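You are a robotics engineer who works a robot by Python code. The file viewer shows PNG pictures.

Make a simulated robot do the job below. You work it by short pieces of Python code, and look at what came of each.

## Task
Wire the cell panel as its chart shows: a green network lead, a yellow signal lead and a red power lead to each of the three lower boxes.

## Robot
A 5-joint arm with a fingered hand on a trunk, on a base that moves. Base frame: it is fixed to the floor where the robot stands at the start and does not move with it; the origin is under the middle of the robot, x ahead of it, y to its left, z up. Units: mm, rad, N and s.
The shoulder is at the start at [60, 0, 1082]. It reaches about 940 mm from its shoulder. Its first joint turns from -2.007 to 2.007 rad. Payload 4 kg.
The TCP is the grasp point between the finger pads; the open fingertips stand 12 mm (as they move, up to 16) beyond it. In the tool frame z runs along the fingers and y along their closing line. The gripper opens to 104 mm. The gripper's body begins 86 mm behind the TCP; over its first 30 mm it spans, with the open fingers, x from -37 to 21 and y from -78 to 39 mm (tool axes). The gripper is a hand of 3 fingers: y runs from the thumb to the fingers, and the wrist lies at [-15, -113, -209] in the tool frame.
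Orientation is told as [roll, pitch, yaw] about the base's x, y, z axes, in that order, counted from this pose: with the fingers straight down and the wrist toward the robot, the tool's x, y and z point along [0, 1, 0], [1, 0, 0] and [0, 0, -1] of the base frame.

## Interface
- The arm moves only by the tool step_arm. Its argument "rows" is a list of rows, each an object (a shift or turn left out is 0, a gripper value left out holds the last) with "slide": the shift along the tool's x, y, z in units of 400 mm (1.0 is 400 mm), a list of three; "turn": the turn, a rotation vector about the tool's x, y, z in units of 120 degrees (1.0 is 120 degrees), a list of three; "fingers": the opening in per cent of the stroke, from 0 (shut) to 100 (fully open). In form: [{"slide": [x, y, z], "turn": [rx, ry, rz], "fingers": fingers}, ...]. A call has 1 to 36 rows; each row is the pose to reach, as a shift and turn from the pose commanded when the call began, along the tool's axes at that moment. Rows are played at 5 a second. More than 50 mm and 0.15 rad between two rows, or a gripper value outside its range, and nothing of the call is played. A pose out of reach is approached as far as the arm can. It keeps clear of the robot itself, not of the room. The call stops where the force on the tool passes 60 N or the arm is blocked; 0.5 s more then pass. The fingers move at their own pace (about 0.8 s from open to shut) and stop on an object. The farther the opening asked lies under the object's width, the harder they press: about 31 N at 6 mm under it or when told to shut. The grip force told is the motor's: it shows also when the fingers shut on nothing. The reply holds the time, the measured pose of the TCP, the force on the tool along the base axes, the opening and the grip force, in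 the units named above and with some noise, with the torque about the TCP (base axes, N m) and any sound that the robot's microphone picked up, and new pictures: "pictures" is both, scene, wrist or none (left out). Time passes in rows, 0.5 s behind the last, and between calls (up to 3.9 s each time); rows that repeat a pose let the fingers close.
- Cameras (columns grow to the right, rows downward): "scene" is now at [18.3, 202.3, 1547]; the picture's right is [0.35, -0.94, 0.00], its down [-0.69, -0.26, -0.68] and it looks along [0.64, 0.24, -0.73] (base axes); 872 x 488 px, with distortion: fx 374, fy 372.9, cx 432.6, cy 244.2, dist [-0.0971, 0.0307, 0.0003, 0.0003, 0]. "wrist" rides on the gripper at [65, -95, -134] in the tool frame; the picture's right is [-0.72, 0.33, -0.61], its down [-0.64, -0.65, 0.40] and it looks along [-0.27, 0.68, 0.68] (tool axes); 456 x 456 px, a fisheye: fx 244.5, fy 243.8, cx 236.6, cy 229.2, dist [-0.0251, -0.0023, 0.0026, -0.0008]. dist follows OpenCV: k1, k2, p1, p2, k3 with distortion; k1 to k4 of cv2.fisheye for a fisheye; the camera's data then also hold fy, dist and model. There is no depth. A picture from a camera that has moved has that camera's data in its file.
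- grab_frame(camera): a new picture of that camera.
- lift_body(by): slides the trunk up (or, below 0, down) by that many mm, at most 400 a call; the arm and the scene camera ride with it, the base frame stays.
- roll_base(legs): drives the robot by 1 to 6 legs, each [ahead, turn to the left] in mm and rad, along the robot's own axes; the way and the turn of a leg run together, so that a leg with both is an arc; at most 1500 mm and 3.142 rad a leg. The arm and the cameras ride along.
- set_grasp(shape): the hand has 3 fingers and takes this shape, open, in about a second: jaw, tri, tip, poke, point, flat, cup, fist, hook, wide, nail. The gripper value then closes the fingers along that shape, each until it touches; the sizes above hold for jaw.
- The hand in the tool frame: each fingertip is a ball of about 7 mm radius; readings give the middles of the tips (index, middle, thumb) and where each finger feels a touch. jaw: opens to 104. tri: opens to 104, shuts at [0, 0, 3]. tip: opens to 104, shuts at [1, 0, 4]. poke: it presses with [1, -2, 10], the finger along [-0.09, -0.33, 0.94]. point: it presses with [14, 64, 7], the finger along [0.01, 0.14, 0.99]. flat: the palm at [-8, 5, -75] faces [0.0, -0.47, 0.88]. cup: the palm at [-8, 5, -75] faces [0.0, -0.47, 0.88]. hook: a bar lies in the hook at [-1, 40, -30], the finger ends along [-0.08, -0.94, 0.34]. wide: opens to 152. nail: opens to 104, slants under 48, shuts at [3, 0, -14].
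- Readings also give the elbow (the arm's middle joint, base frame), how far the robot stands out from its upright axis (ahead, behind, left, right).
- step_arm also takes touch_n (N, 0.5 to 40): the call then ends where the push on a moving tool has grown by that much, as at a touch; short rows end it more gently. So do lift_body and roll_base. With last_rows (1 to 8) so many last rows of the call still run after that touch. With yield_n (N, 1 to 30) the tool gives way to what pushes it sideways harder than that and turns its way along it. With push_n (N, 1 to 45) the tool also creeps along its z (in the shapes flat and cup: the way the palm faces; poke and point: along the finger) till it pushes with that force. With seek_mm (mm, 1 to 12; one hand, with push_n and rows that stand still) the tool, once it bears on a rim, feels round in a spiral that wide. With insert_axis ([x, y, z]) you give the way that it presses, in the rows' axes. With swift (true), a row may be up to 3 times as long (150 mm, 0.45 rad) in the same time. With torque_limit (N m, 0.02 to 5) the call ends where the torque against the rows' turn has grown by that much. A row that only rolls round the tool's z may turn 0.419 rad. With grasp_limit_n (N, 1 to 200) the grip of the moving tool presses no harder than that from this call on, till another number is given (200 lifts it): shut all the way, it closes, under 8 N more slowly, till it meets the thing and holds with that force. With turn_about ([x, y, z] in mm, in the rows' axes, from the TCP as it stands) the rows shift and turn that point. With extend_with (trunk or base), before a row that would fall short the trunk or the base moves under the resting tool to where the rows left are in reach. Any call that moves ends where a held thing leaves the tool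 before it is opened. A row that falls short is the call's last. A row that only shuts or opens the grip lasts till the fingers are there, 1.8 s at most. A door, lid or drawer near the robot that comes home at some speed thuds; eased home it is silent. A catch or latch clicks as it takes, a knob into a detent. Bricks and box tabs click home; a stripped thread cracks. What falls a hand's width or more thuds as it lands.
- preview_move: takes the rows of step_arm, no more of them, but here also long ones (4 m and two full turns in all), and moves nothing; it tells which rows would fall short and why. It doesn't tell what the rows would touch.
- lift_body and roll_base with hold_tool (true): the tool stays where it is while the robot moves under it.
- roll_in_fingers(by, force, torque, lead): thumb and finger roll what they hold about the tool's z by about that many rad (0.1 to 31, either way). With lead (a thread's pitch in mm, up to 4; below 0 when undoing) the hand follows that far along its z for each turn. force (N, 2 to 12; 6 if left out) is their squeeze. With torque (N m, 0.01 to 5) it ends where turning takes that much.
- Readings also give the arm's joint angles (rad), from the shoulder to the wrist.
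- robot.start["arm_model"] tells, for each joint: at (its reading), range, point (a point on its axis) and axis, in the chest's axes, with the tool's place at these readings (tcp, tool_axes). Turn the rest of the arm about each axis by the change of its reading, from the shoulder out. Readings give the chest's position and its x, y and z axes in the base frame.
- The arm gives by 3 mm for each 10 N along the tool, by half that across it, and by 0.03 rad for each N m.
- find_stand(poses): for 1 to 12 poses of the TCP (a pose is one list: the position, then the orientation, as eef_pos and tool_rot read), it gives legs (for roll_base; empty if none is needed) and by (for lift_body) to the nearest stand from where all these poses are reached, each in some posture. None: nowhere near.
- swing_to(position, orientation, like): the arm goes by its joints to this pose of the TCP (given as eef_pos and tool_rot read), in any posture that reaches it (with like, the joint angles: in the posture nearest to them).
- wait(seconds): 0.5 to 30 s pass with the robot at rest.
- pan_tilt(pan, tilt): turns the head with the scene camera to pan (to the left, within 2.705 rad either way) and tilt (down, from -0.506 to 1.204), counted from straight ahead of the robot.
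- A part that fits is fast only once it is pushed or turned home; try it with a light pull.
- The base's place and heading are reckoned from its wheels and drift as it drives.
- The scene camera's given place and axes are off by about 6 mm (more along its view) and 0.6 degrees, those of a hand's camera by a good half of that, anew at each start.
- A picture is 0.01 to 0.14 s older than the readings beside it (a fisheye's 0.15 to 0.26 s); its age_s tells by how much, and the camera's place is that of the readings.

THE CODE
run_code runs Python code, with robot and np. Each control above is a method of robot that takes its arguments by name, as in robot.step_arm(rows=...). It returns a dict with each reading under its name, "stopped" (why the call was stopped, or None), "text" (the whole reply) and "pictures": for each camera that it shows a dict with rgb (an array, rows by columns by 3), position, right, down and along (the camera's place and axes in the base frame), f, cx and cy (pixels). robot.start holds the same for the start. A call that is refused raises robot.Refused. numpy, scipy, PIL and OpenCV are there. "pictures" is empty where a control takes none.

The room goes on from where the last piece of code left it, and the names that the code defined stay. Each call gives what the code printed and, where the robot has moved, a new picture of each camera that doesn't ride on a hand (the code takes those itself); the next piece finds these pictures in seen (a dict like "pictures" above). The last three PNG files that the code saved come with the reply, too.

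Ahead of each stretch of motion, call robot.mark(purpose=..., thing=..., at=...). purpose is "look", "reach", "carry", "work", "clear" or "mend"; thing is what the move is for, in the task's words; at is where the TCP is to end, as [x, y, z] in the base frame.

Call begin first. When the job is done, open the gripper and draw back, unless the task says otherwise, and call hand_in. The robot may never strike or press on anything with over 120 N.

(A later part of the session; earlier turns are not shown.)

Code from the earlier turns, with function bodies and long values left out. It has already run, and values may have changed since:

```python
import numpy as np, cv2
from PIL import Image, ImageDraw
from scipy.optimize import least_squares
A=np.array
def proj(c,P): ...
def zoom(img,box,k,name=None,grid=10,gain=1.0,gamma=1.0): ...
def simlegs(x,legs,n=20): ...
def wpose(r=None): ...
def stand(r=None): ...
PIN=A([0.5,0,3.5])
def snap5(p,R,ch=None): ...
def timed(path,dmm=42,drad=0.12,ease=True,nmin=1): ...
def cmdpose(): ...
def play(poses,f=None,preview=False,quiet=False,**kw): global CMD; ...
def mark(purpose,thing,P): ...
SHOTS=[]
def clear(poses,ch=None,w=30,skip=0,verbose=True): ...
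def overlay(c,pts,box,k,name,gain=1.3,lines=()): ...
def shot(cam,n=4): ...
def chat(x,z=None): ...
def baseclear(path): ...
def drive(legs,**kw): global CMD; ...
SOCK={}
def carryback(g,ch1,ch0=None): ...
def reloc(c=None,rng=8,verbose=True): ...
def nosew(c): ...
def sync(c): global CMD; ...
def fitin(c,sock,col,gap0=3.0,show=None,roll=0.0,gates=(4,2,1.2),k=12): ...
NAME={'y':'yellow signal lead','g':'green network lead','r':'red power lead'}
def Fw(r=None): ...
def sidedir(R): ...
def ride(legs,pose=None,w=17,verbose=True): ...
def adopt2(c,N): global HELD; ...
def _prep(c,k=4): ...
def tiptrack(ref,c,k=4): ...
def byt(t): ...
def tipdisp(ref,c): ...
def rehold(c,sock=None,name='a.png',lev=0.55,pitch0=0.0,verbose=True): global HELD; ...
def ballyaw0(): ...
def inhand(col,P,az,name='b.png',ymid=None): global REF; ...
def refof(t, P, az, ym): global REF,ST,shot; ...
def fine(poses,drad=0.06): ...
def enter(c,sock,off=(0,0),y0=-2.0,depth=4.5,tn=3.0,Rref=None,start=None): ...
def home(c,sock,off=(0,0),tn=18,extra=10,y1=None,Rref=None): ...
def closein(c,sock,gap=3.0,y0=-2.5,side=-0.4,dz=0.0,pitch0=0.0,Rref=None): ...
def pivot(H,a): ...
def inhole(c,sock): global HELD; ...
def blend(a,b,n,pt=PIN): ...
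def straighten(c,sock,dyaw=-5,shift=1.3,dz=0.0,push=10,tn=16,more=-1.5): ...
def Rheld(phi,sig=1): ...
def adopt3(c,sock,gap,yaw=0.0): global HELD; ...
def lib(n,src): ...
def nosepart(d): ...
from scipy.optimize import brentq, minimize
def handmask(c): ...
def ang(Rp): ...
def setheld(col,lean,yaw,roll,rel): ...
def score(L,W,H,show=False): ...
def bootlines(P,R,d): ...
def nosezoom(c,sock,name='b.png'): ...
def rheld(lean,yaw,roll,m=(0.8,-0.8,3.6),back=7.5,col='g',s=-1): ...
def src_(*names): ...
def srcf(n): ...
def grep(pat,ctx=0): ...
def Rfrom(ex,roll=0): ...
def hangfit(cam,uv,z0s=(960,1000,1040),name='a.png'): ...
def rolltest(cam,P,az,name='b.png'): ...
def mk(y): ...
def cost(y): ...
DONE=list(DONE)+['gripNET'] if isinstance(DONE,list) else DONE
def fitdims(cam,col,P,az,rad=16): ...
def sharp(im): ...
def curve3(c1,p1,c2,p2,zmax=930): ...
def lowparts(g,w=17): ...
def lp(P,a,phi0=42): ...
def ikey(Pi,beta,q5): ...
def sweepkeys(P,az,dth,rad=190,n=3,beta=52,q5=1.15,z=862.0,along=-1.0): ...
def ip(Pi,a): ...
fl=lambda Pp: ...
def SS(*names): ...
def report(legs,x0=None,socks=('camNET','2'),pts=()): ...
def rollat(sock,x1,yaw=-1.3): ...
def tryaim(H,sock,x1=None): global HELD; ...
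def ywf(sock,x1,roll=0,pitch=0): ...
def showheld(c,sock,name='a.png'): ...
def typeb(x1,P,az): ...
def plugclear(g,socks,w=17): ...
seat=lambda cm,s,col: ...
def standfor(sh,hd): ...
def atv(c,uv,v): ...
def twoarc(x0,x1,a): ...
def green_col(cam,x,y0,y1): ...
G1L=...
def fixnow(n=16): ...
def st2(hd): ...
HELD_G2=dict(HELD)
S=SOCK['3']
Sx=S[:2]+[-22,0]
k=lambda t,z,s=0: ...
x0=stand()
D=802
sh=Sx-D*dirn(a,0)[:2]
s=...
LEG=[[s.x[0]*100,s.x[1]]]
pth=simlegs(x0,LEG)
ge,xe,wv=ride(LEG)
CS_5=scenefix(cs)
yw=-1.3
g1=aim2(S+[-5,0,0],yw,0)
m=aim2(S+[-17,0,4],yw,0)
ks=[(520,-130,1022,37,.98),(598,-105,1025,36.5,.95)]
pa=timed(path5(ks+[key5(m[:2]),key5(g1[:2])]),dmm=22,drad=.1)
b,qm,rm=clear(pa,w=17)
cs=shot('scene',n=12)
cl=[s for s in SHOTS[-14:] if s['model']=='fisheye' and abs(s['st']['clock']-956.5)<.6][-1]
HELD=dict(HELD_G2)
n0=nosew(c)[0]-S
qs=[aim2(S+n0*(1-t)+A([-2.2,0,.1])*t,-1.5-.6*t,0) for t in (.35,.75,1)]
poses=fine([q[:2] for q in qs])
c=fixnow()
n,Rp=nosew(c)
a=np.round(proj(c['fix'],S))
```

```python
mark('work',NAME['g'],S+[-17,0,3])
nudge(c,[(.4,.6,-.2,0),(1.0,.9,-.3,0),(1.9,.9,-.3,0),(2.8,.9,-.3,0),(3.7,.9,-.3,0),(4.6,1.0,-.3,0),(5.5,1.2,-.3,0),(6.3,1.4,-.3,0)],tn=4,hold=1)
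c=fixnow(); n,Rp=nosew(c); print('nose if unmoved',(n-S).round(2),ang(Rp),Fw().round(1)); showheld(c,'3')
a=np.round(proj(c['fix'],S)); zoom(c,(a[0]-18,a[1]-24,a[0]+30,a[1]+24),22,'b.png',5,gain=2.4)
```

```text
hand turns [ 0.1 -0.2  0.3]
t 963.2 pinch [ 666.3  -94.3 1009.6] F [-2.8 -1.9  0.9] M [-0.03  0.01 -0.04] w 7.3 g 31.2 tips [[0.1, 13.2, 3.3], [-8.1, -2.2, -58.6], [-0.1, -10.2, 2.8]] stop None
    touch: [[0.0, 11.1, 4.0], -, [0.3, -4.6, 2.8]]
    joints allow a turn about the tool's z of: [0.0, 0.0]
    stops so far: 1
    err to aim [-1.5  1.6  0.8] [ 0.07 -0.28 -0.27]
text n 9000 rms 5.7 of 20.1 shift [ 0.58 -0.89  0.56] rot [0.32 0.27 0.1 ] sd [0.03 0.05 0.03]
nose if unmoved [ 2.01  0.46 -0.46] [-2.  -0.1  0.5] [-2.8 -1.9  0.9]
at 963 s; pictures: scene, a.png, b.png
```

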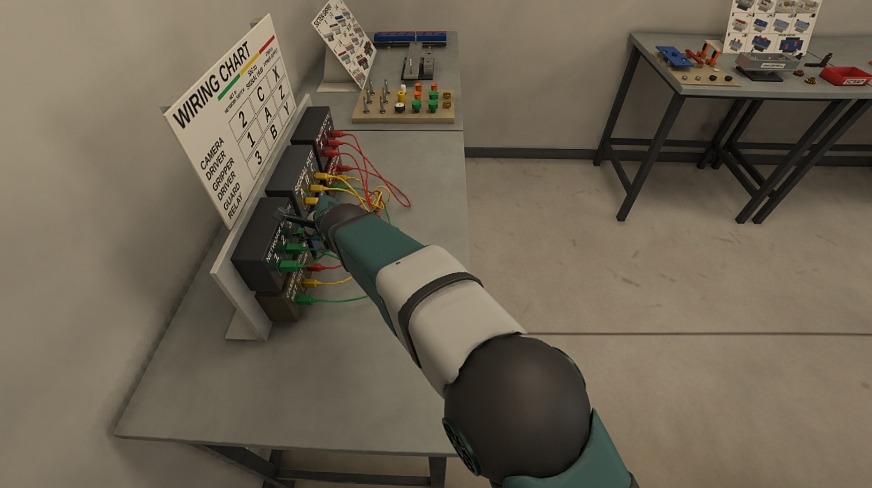

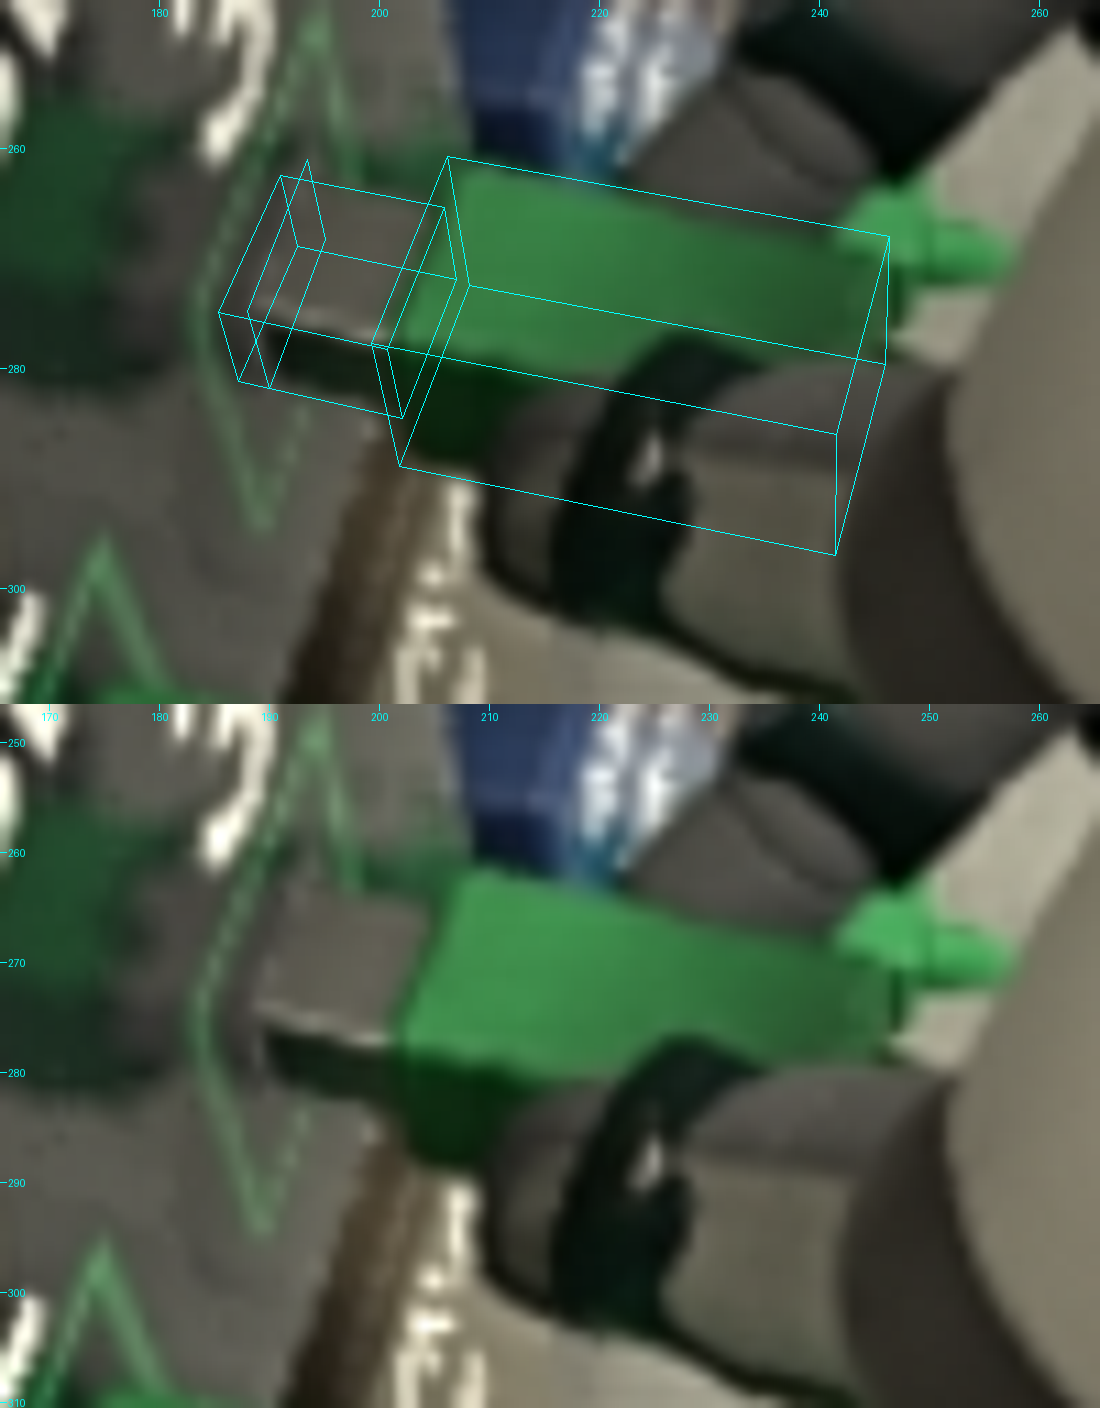

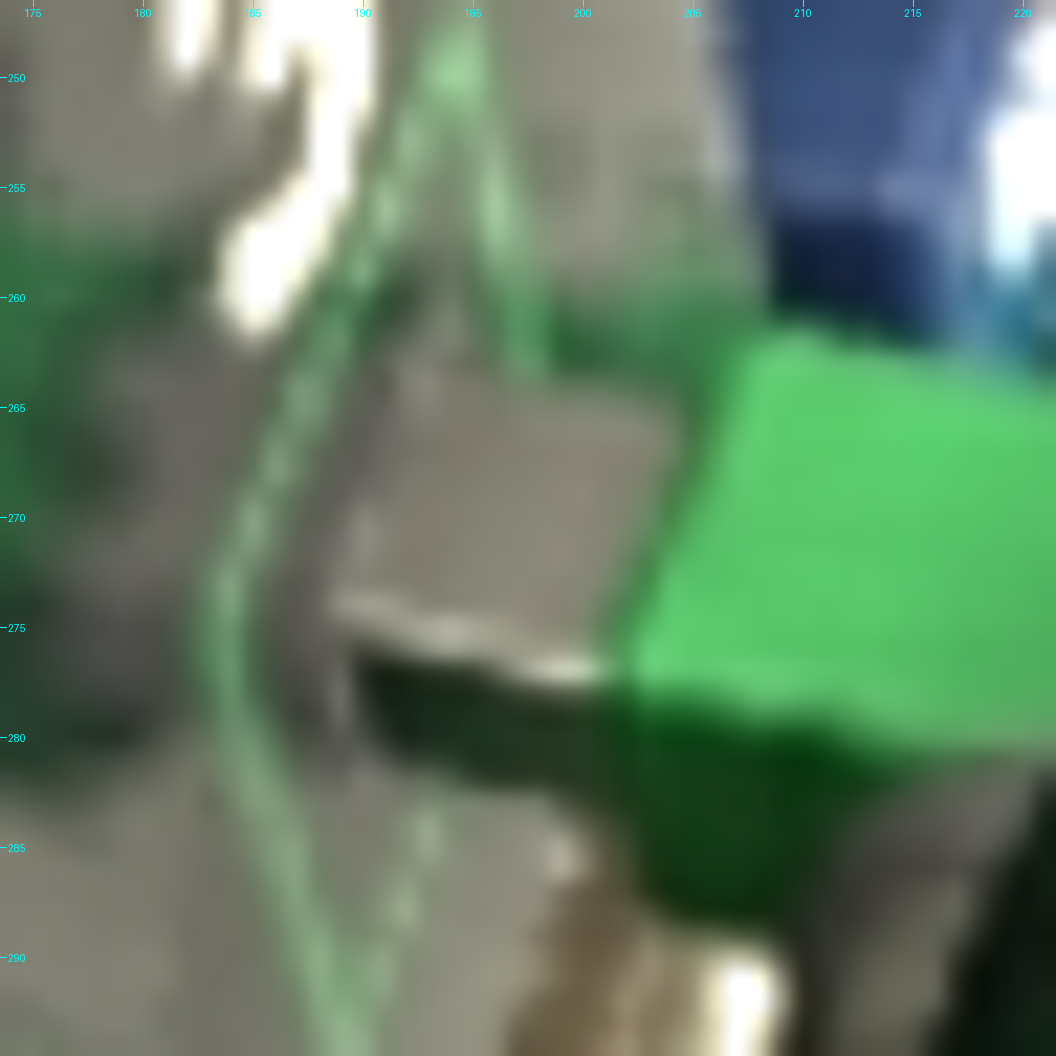

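```python
nudge(c,[(.5,-.2,.2,0),(1.5,-.3,.4,0),(2.6,-.3,.5,0),(3.7,-.2,.5,0),(4.9,-.1,.5,0),(6.0,0,.5,0),(7.0,0,.5,0)],tn=6,hold=1)
c=fixnow(); n,Rp=nosew(c); print('nose if unmoved',(n-S).round(2),ang(Rp),Fw().round(1)); fitin(c,'3',depth=(n-S)[0]-.7,adopt=False)
```

```text
hand turns [ 0.1 -0.2  0.3]
t 965.1 pinch [ 671.5  -96.1 1008.9] F [-7.8 -2.1  0.6] M [-0.01  0.03 -0.04] w 7.3 g 30.8 tips [[0.1, 13.2, 3.3], [-8.1, -2.2, -58.6], [-0.8, -10.0, 3.4]] stop None
    touch: [[0.0, 10.8, 4.7], -, [-1.4, -4.4, 2.6]]
    joints allow a turn about the tool's z of: [0.0, 0.0]
    stops so far: 1
    err to aim [-1.6  0.2  0.4] [ 0.03 -0.4  -0.38]
text n 8180 rms 5.6 of 20.0 shift [ 0.4  -0.26  0.29] rot [0.08 0.18 0.03] sd [0.03 0.05 0.03]
nose if unmoved [7.09 0.19 1.25] [-1.9  0.2  0.7] [-7.8 -2.1  0.6]
3 nose [6.3 0.2 0.2] gap 5.5 yaw,pitch,roll [1.9 3.5 0.8] n 21 e 0.15 | lean 41.2 yaw 5.6 roll -0.3 pinch rel [-0.3  1.8  1.5]
at 965 s; pictures: scene, a.png
```

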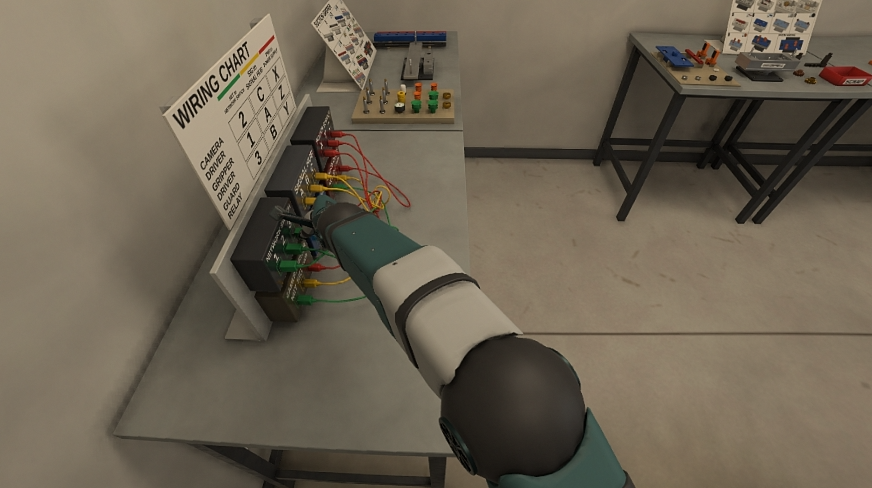

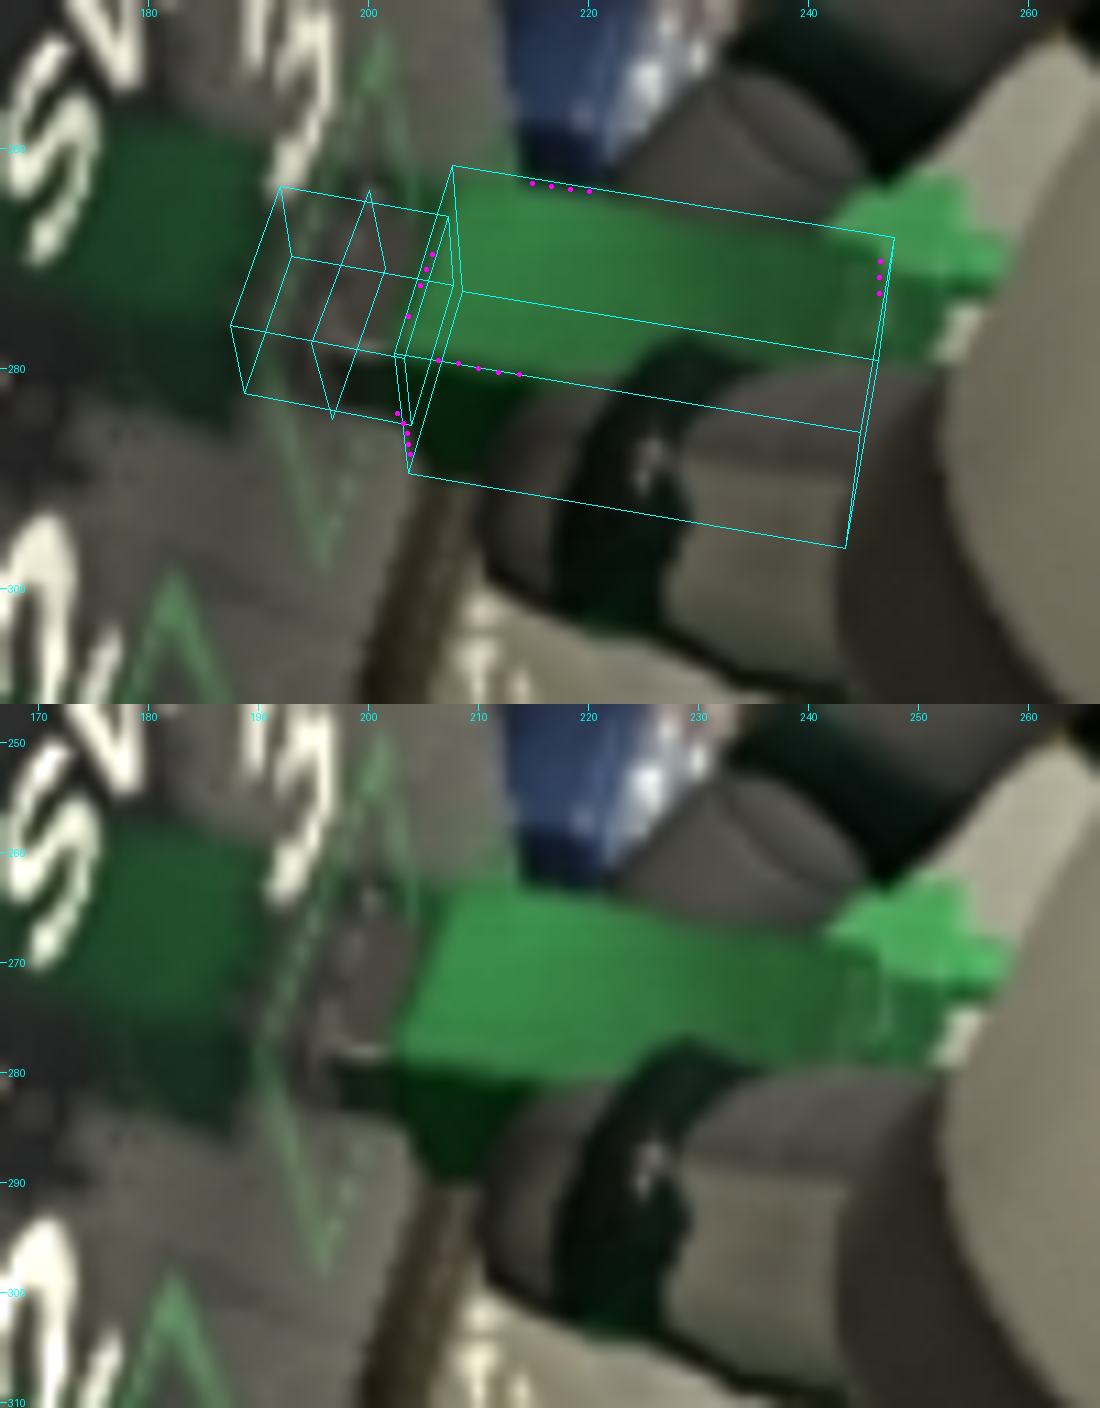

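```python
ok=nudge(c,[(0.6,.1,-.2,.5),(1.8,.3,-.4,1.1),(3.3,.5,-.5,1.7),(4.9,.5,-.5,2),(6.5,.5,-.5,2),(8.1,.5,-.5,2),(9.5,.5,-.5,2)],tn=11); print(ok)
if ok: tug(unroll=2,want=4.5)
c=fixnow(12); n,Rp=nosew(c); print('nose if unmoved',(n-S).round(2),ang(Rp),Fw().round(1)); fitin(c,'3',depth=11.5 if ok else (n-S)[0]-.7,adopt=False)
```

```text
hand turns [ 1.1 -1.6 -0.7]
t 967.0 pinch [ 677.9  -96.5 1011. ] F [-12.5  -2.7   1.9] M [-0.05  0.04 -0.07] w 7.3 g 30.5 tips [[0.1, 13.2, 3.3], [-8.1, -2.1, -58.9], [-1.6, -9.7, 2.4]] stop None
    touch: [[0.1, 12.1, 3.9], -, [-0.9, -4.7, 3.2]]
    joints allow a turn about the tool's z of: [0.0, 0.0]
    heard: snap
    stops so far: 1
    err to aim [-2.7 -0.4  1.9] [ 0.26 -0.06 -0.24]
True
t 968.5 pinch [ 676.3  -96.7 1009.8] F [ 3.7 -4.6 -0.1] M [-0.04  0.02 -0.02] w 7.2 g 31.9 tips [[1.0, 14.0, 4.3], [-8.1, -2.1, -58.9], [0.2, -9.8, 3.1]] stop None
    touch: [[-0.7, 11.6, 3.6], -, [-0.3, -5.3, 4.3]]
    joints allow a turn about the tool's z of: [0.0, 0.0]
    stops so far: 1
    err to aim [ 5.5 -0.1  0.4] [-0.18 -0.16 -0.02]
pull [ 3.7 -4.6 -0.1]
text n 7754 rms 5.8 of 19.9 shift [ 0.25 -0.54  0.45] rot [0.16 0.15 0.15] sd [0.03 0.05 0.03]
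nose if unmoved [11.2   0.62  0.39] [-1.6  0.   0.6] [ 3.7 -4.6 -0.1]
3 nose [13.1 -0.2  0. ] gap -1.3 yaw,pitch,roll [-1.9  0.1  0.8] n 15 e 0.07 | lean 41.2 yaw 5.6 roll -0.3 pinch rel [-0.3  1.8  1.5]
at 969 s; pictures: scene, a.png
```

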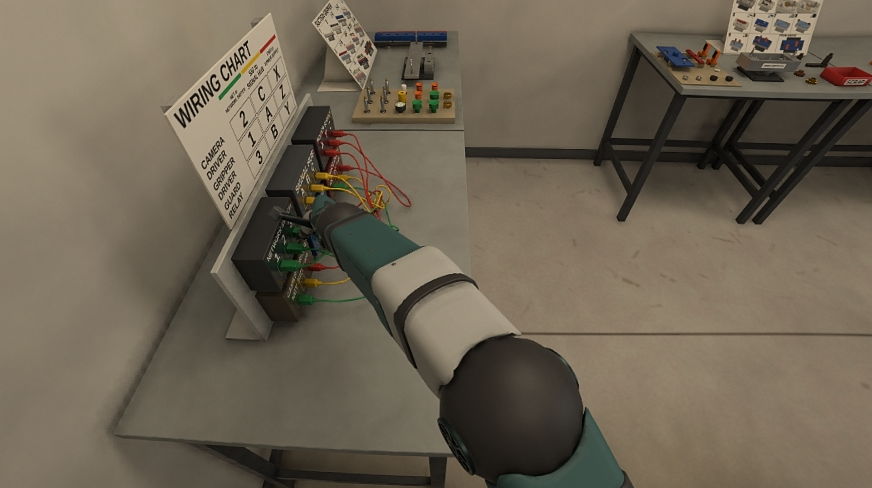

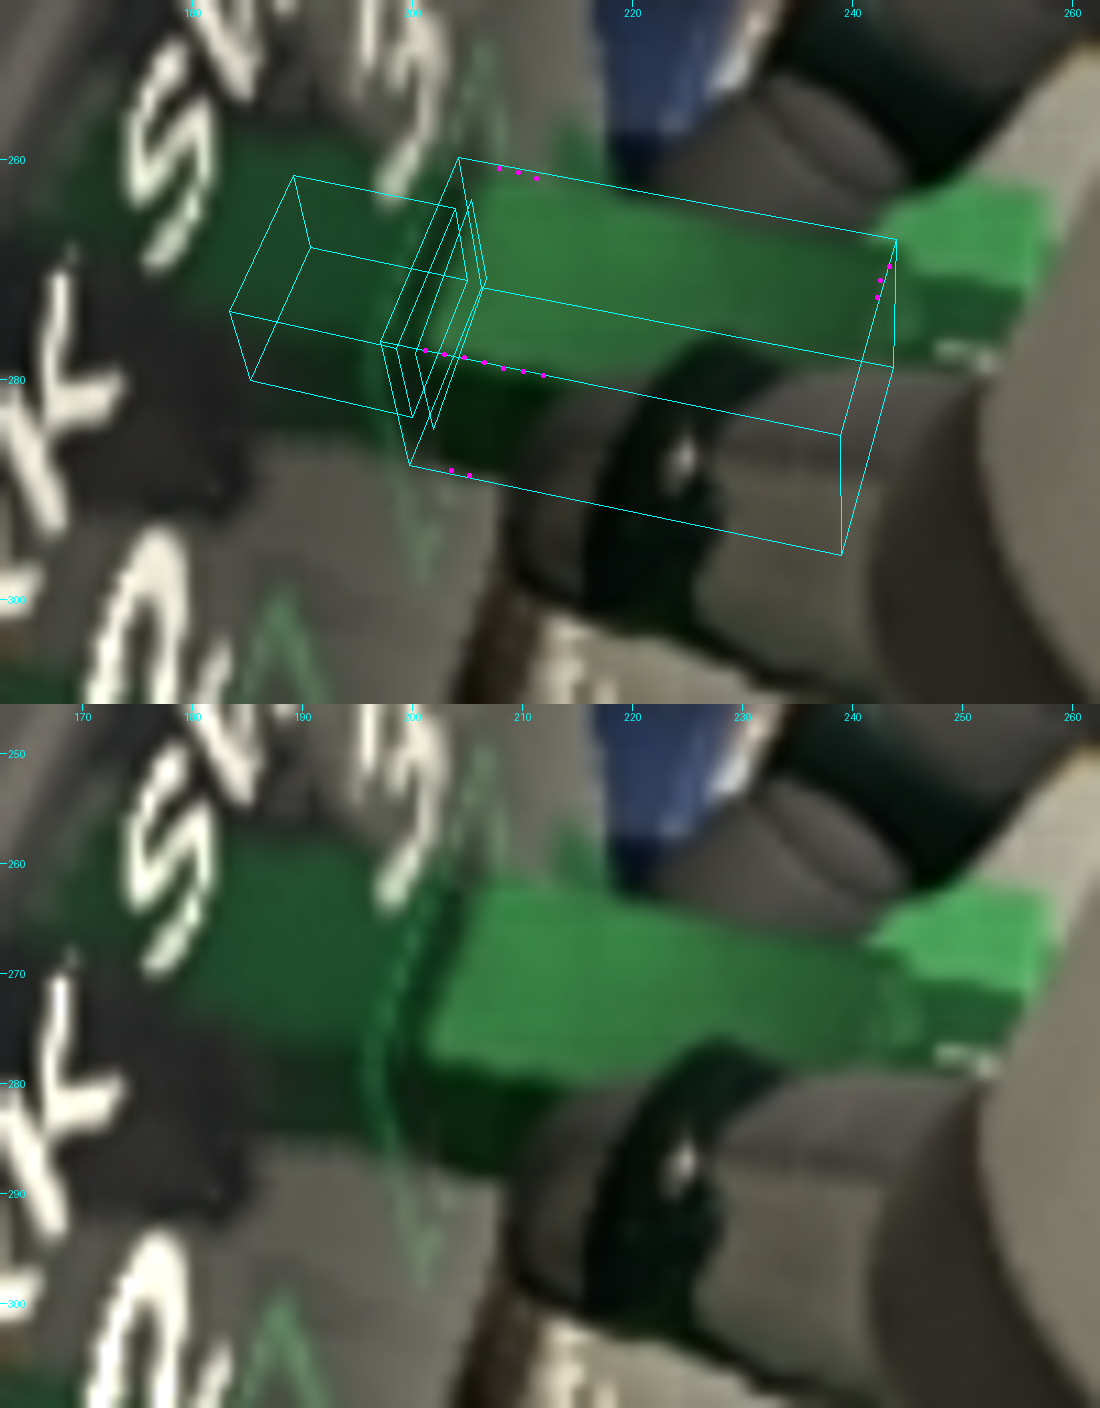

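```python
DONE.append('3'); sync(c)
print(key5(), Fw(), wpose())
keys=[(540,-110,1070,37,.97),(420,-60,1080,37,.97)]
pa=letoff(keys,go=False)
for p,R in pa: print(p.round(0), (p+R@PIN).round(0))
print(SOCK)
```

```text
[ 675.253  -96.275 1008.79    37.175    0.974] [ 3.668 -4.613 -0.1  ] (array([ 673.127,  -95.484, 1011.956]), array([[ 0.741, -0.129,  0.659],
       [-0.099, -0.992, -0.082],
       [ 0.664, -0.005, -0.748]]))
clear {'boxes': (31.9, 0, 1)} qmargin 0.49 reach 0.878
9 rows
[ 664.  -95. 1021.] [ 667.  -95. 1019.]
[ 642.  -93. 1041.] [ 645.  -93. 1039.]
[ 606.  -97. 1057.] [ 609.  -97. 1055.]
[ 568. -106. 1067.] [ 571. -106. 1065.]
[ 529. -109. 1073.] [ 532. -110. 1071.]
[ 490. -100. 1078.] [ 493. -101. 1076.]
[ 454.  -83. 1081.] [ 457.  -84. 1079.]
[ 429.  -67. 1082.] [ 431.  -68. 1080.]
[ 418.  -59. 1082.] [ 420.  -60. 1080.]
{'camNET': array([691. , -13.5, 893.9]), '1': array([ 691. ,  -13.5, 1006.9]), 'camSIG': array([691. , -56.5, 893.9]), '2': array([ 691. ,  -56.5, 1006.9]), 'camPWR': array([691. , -99.5, 893.9]), '3': array([ 691. ,  -99.5, 1006.9]), 'gripNET': array([ 691. , -193.5,  893.9]), 'A': array([ 691. , -193.5, 1006.9]), 'gripSIG': array([ 691. , -236.5,  893.9]), 'B': array([ 691. , -236.5, 1006.9]), 'gripPWR': array([ 691. , -279.5,  893.9]), 'C': array([ 691. , -279.5, 1006.9]), 'guardNET': array([ 691. , -373.5,  893.9]), 'X': array([ 691. , -373.5, 1006.9]), 'guardSIG': array([ 691. , -416.5,  893.9]), 'Y': array([ 691. , -416.5, 1006.9]), 'guardPWR': array([ 691. , -459.5,  893.9]), 'Z': array([ 691. , -459.5, 1006.9])}
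at 969 s; pictures: none, as the robot has not moved
```

```python
p,R=cmdpose(); ez=A([max(Fw()[0],0)/2.45,0,0]); e=snap5(p+ez,R)
mark('clear',NAME['g'],pa[-1][0])
fs=[0,27]+[27,27,35,55,75,90,100,100,100][:len(pa)]
r=play([e]*2+pa,f=fs,grasp_limit_n=200,pictures='both')
print(r['text'][:900])
```

```text
t 971.8 pinch [ 420.2  -62.9 1078.9] F [-0.3  0.1  1. ] M [ 0.01 -0.01  0.02] w 96.9 g 0.1 tips [[0.0, 56.7, 2.9], [-9.4, -2.8, -47.7], [-0.2, -60.2, 0.6]] stop None
    joints allow a turn about the tool's z of: [0.0, 0.0]
    stops so far: 1
    err to aim [ 0.2 -2.9 -1. ] [ 0.25 -0.04 -0.12]
clock: 971.8
eef_pos: [356.0, 204.4, 1081.9]
tool_rot: [0.718, 0.006, -1.35]
force: [-0.3, -0.1, 1.0]
moment: [0.01, 0.0, 0.02]
grip_width: 96.9
grasp_force: 0.1
shape: tip
fingertips: [[0.0, 56.7, 2.9], [-9.4, -2.8, -47.7], [-0.2, -60.2, 0.6]]
joint angles: [-1.199, 0.342, 0.0, 1.792, 0.0, 0.086, 0.974]
elbow: [-75.8, 470.6, 1384.9]
joints allow a turn about the tool's z of: [0.0, 0.0]
trunk travel left (down, up): [-593.0, 397.0]
robot x, y, heading: [-176.4, 616.1, -1.824]
stands out: [334.0, 286.0, 660.0, 326.0]
chest position: [-178.9, 614.7, 1080.3]
chest axes: [[-0.2522, -0.9677, 0.0], [0.9677, -0.2522, 0.0], [0.0001, 0.0, 1.0]]
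head pan, tilt: [0.918, 0.85]
stops so far: 1
at 972 s; pictures: scene
```

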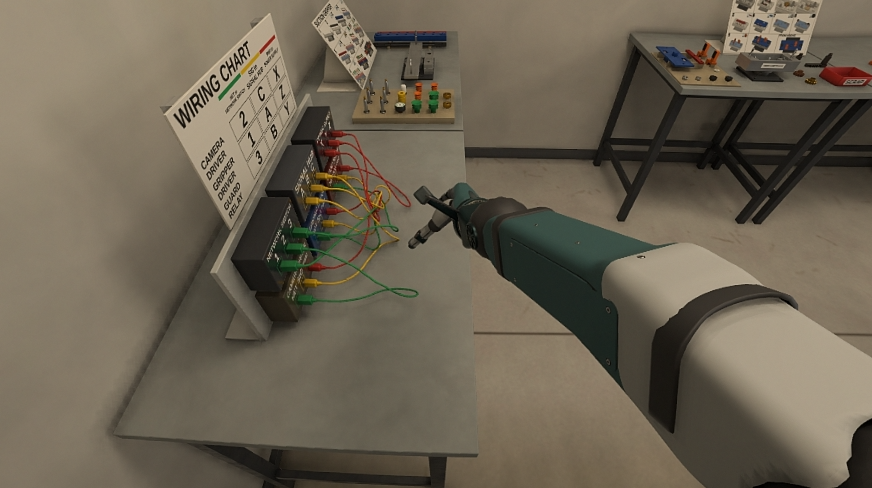

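```python
cs=shot('scene',n=8); cw=shot('wrist',n=8)
zoom(cs,(250,100,440,330),5,'/tmp/fin_s.png',grid=0,gain=1.5)
zoom(cw,(0,0,456,456),2,'/tmp/fin_w.png',grid=0,gain=1.2)
w=scenefix(cs)
pts=[]
for k,P in SOCK.items(): pts+= [P]
overlay(w,pts,(250,100,440,330),5,'/tmp/fin_o.png',gain=1.5)
```

```text
at 977 s; pictures: fin_s.png, fin_w.png, fin_o.png
```

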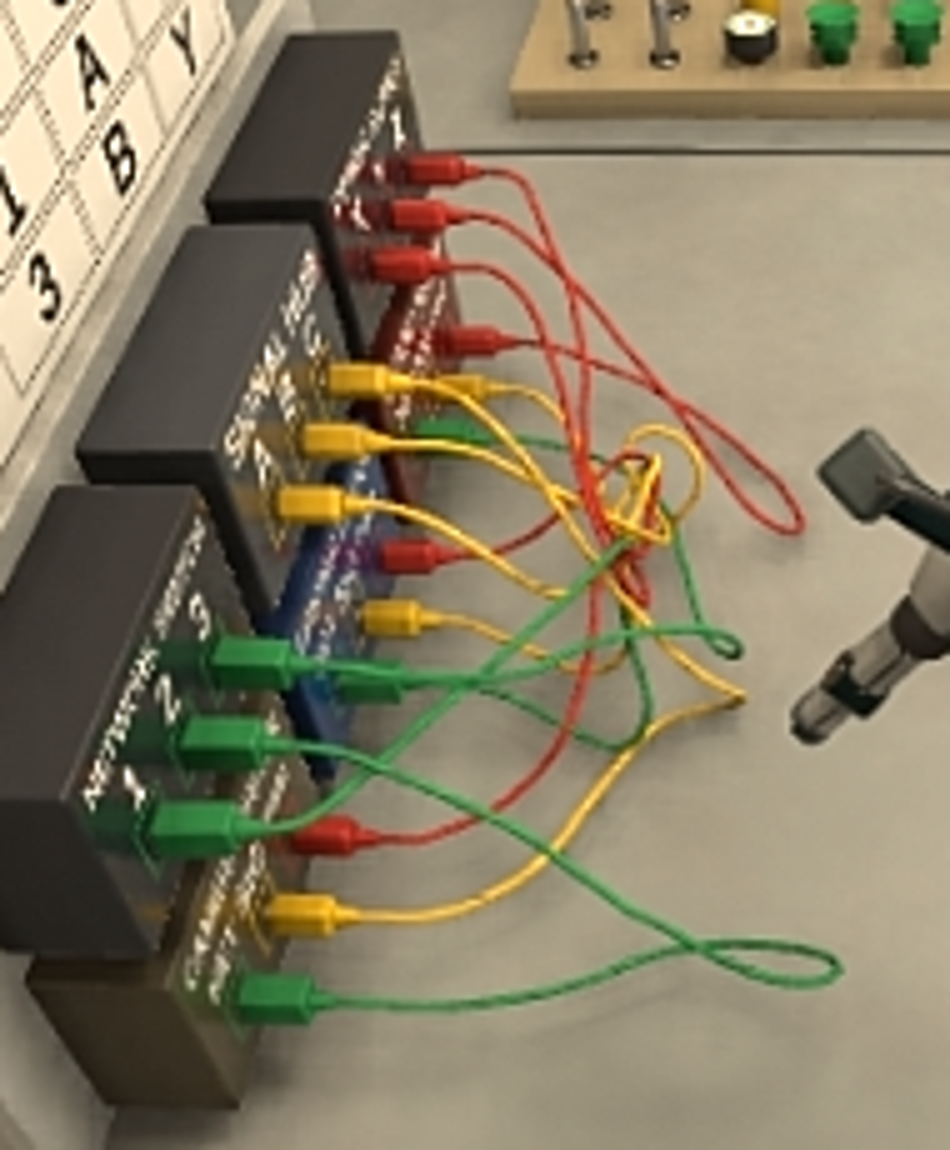

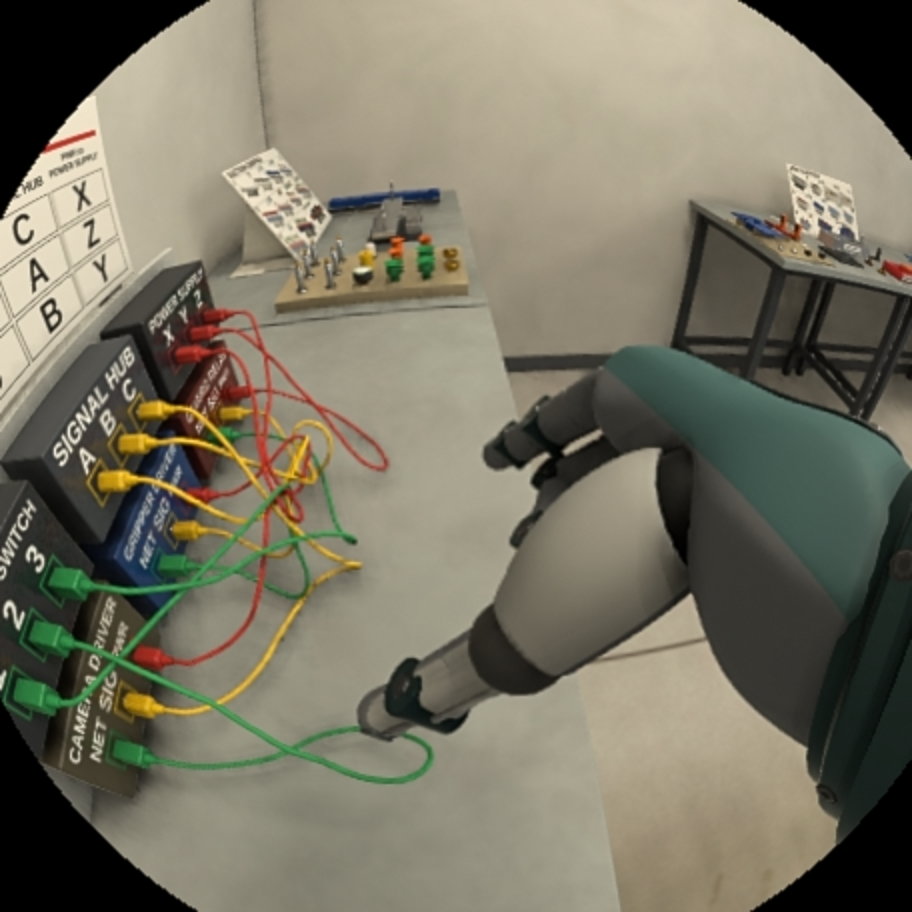

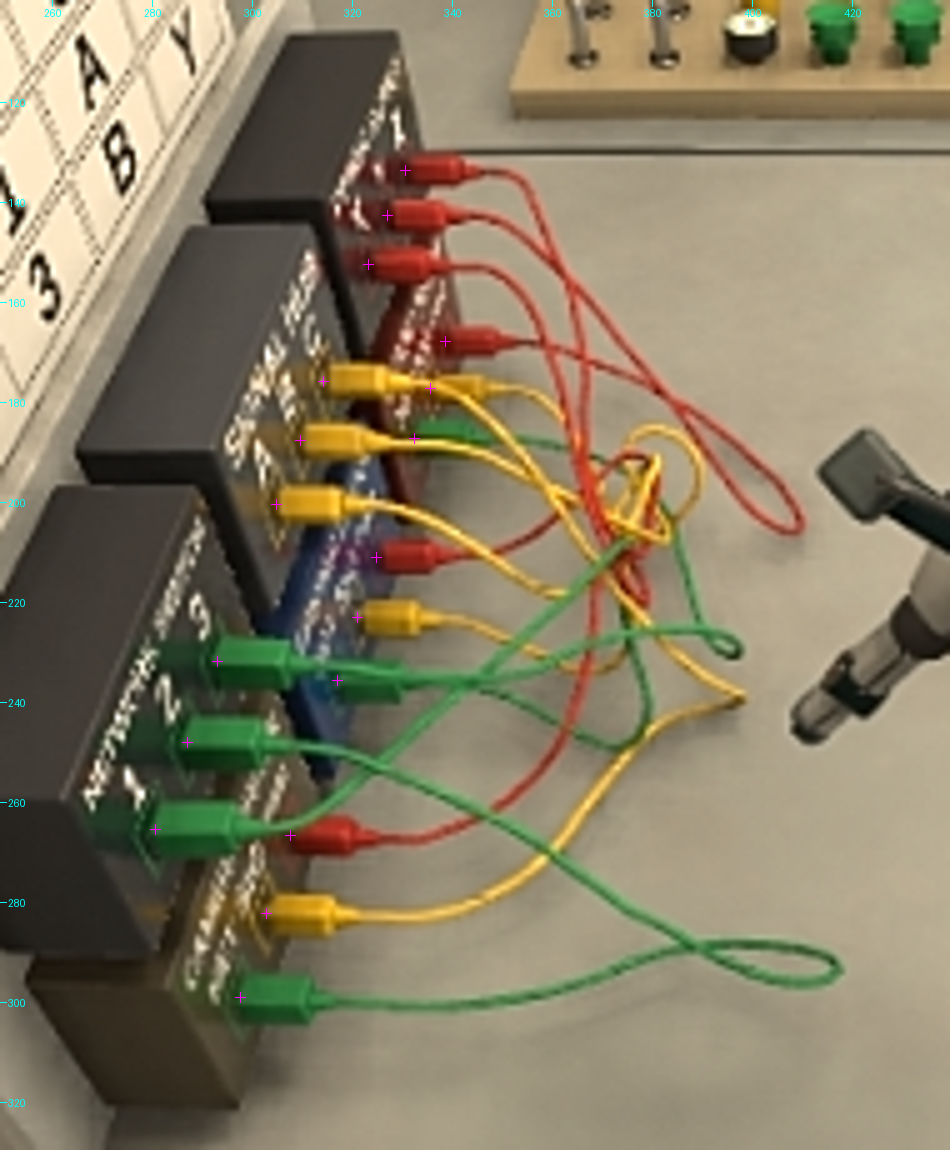

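```python
def strip(w,P,k=5):
    cam=A(w['position']); d=P-cam; d/=np.linalg.norm(d); a=A([-1.,0,0]); n=np.cross(a,d); n/=np.linalg.norm(n)
    if n[2]>0: n=-n
    s=np.arange(-10,50,1/k); t=np.arange(-12,12,1/k)
    G=P+s[None,:,None]*a+t[:,None,None]*n
    uv=proj(w,G.reshape(-1,3)).reshape(len(t),len(s),2).astype(np.float32)
    I=cv2.remap(np.asarray(w['rgb'],np.float32),uv[...,0],uv[...,1],cv2.INTER_CUBIC)
    I=Image.fromarray(np.clip(I*1.6,0,255).astype(np.uint8)); D=ImageDraw.Draw(I)
    for m in range(0,50,10): D.line([(m+10)*k,0,(m+10)*k,10],fill=(0,255,255)); D.line([(m+10)*k,len(t)-10,(m+10)*k,len(t)],fill=(0,255,255))
    return I
cols=[['1','2','3','camNET','gripNET','guardNET'],['A','B','C','camSIG','gripSIG','guardSIG'],['X','Y','Z','camPWR','gripPWR','guardPWR']]
Im=Image.new('RGB',(3*305,6*125))
for i,col in enumerate(cols):
    for j,k in enumerate(col):
        I=strip(w,SOCK[k]); ImageDraw.Draw(I).text((2,14),k,fill=(255,255,255)); Im.paste(I,(i*305,j*125))
Im.save('/tmp/fin_strips.png')
zoom(cw,(0,130,200,400),5,'/tmp/fin_w2.png',grid=0,gain=1.4)
```

```text
at 977 s; pictures: fin_strips.png, fin_w2.png
```

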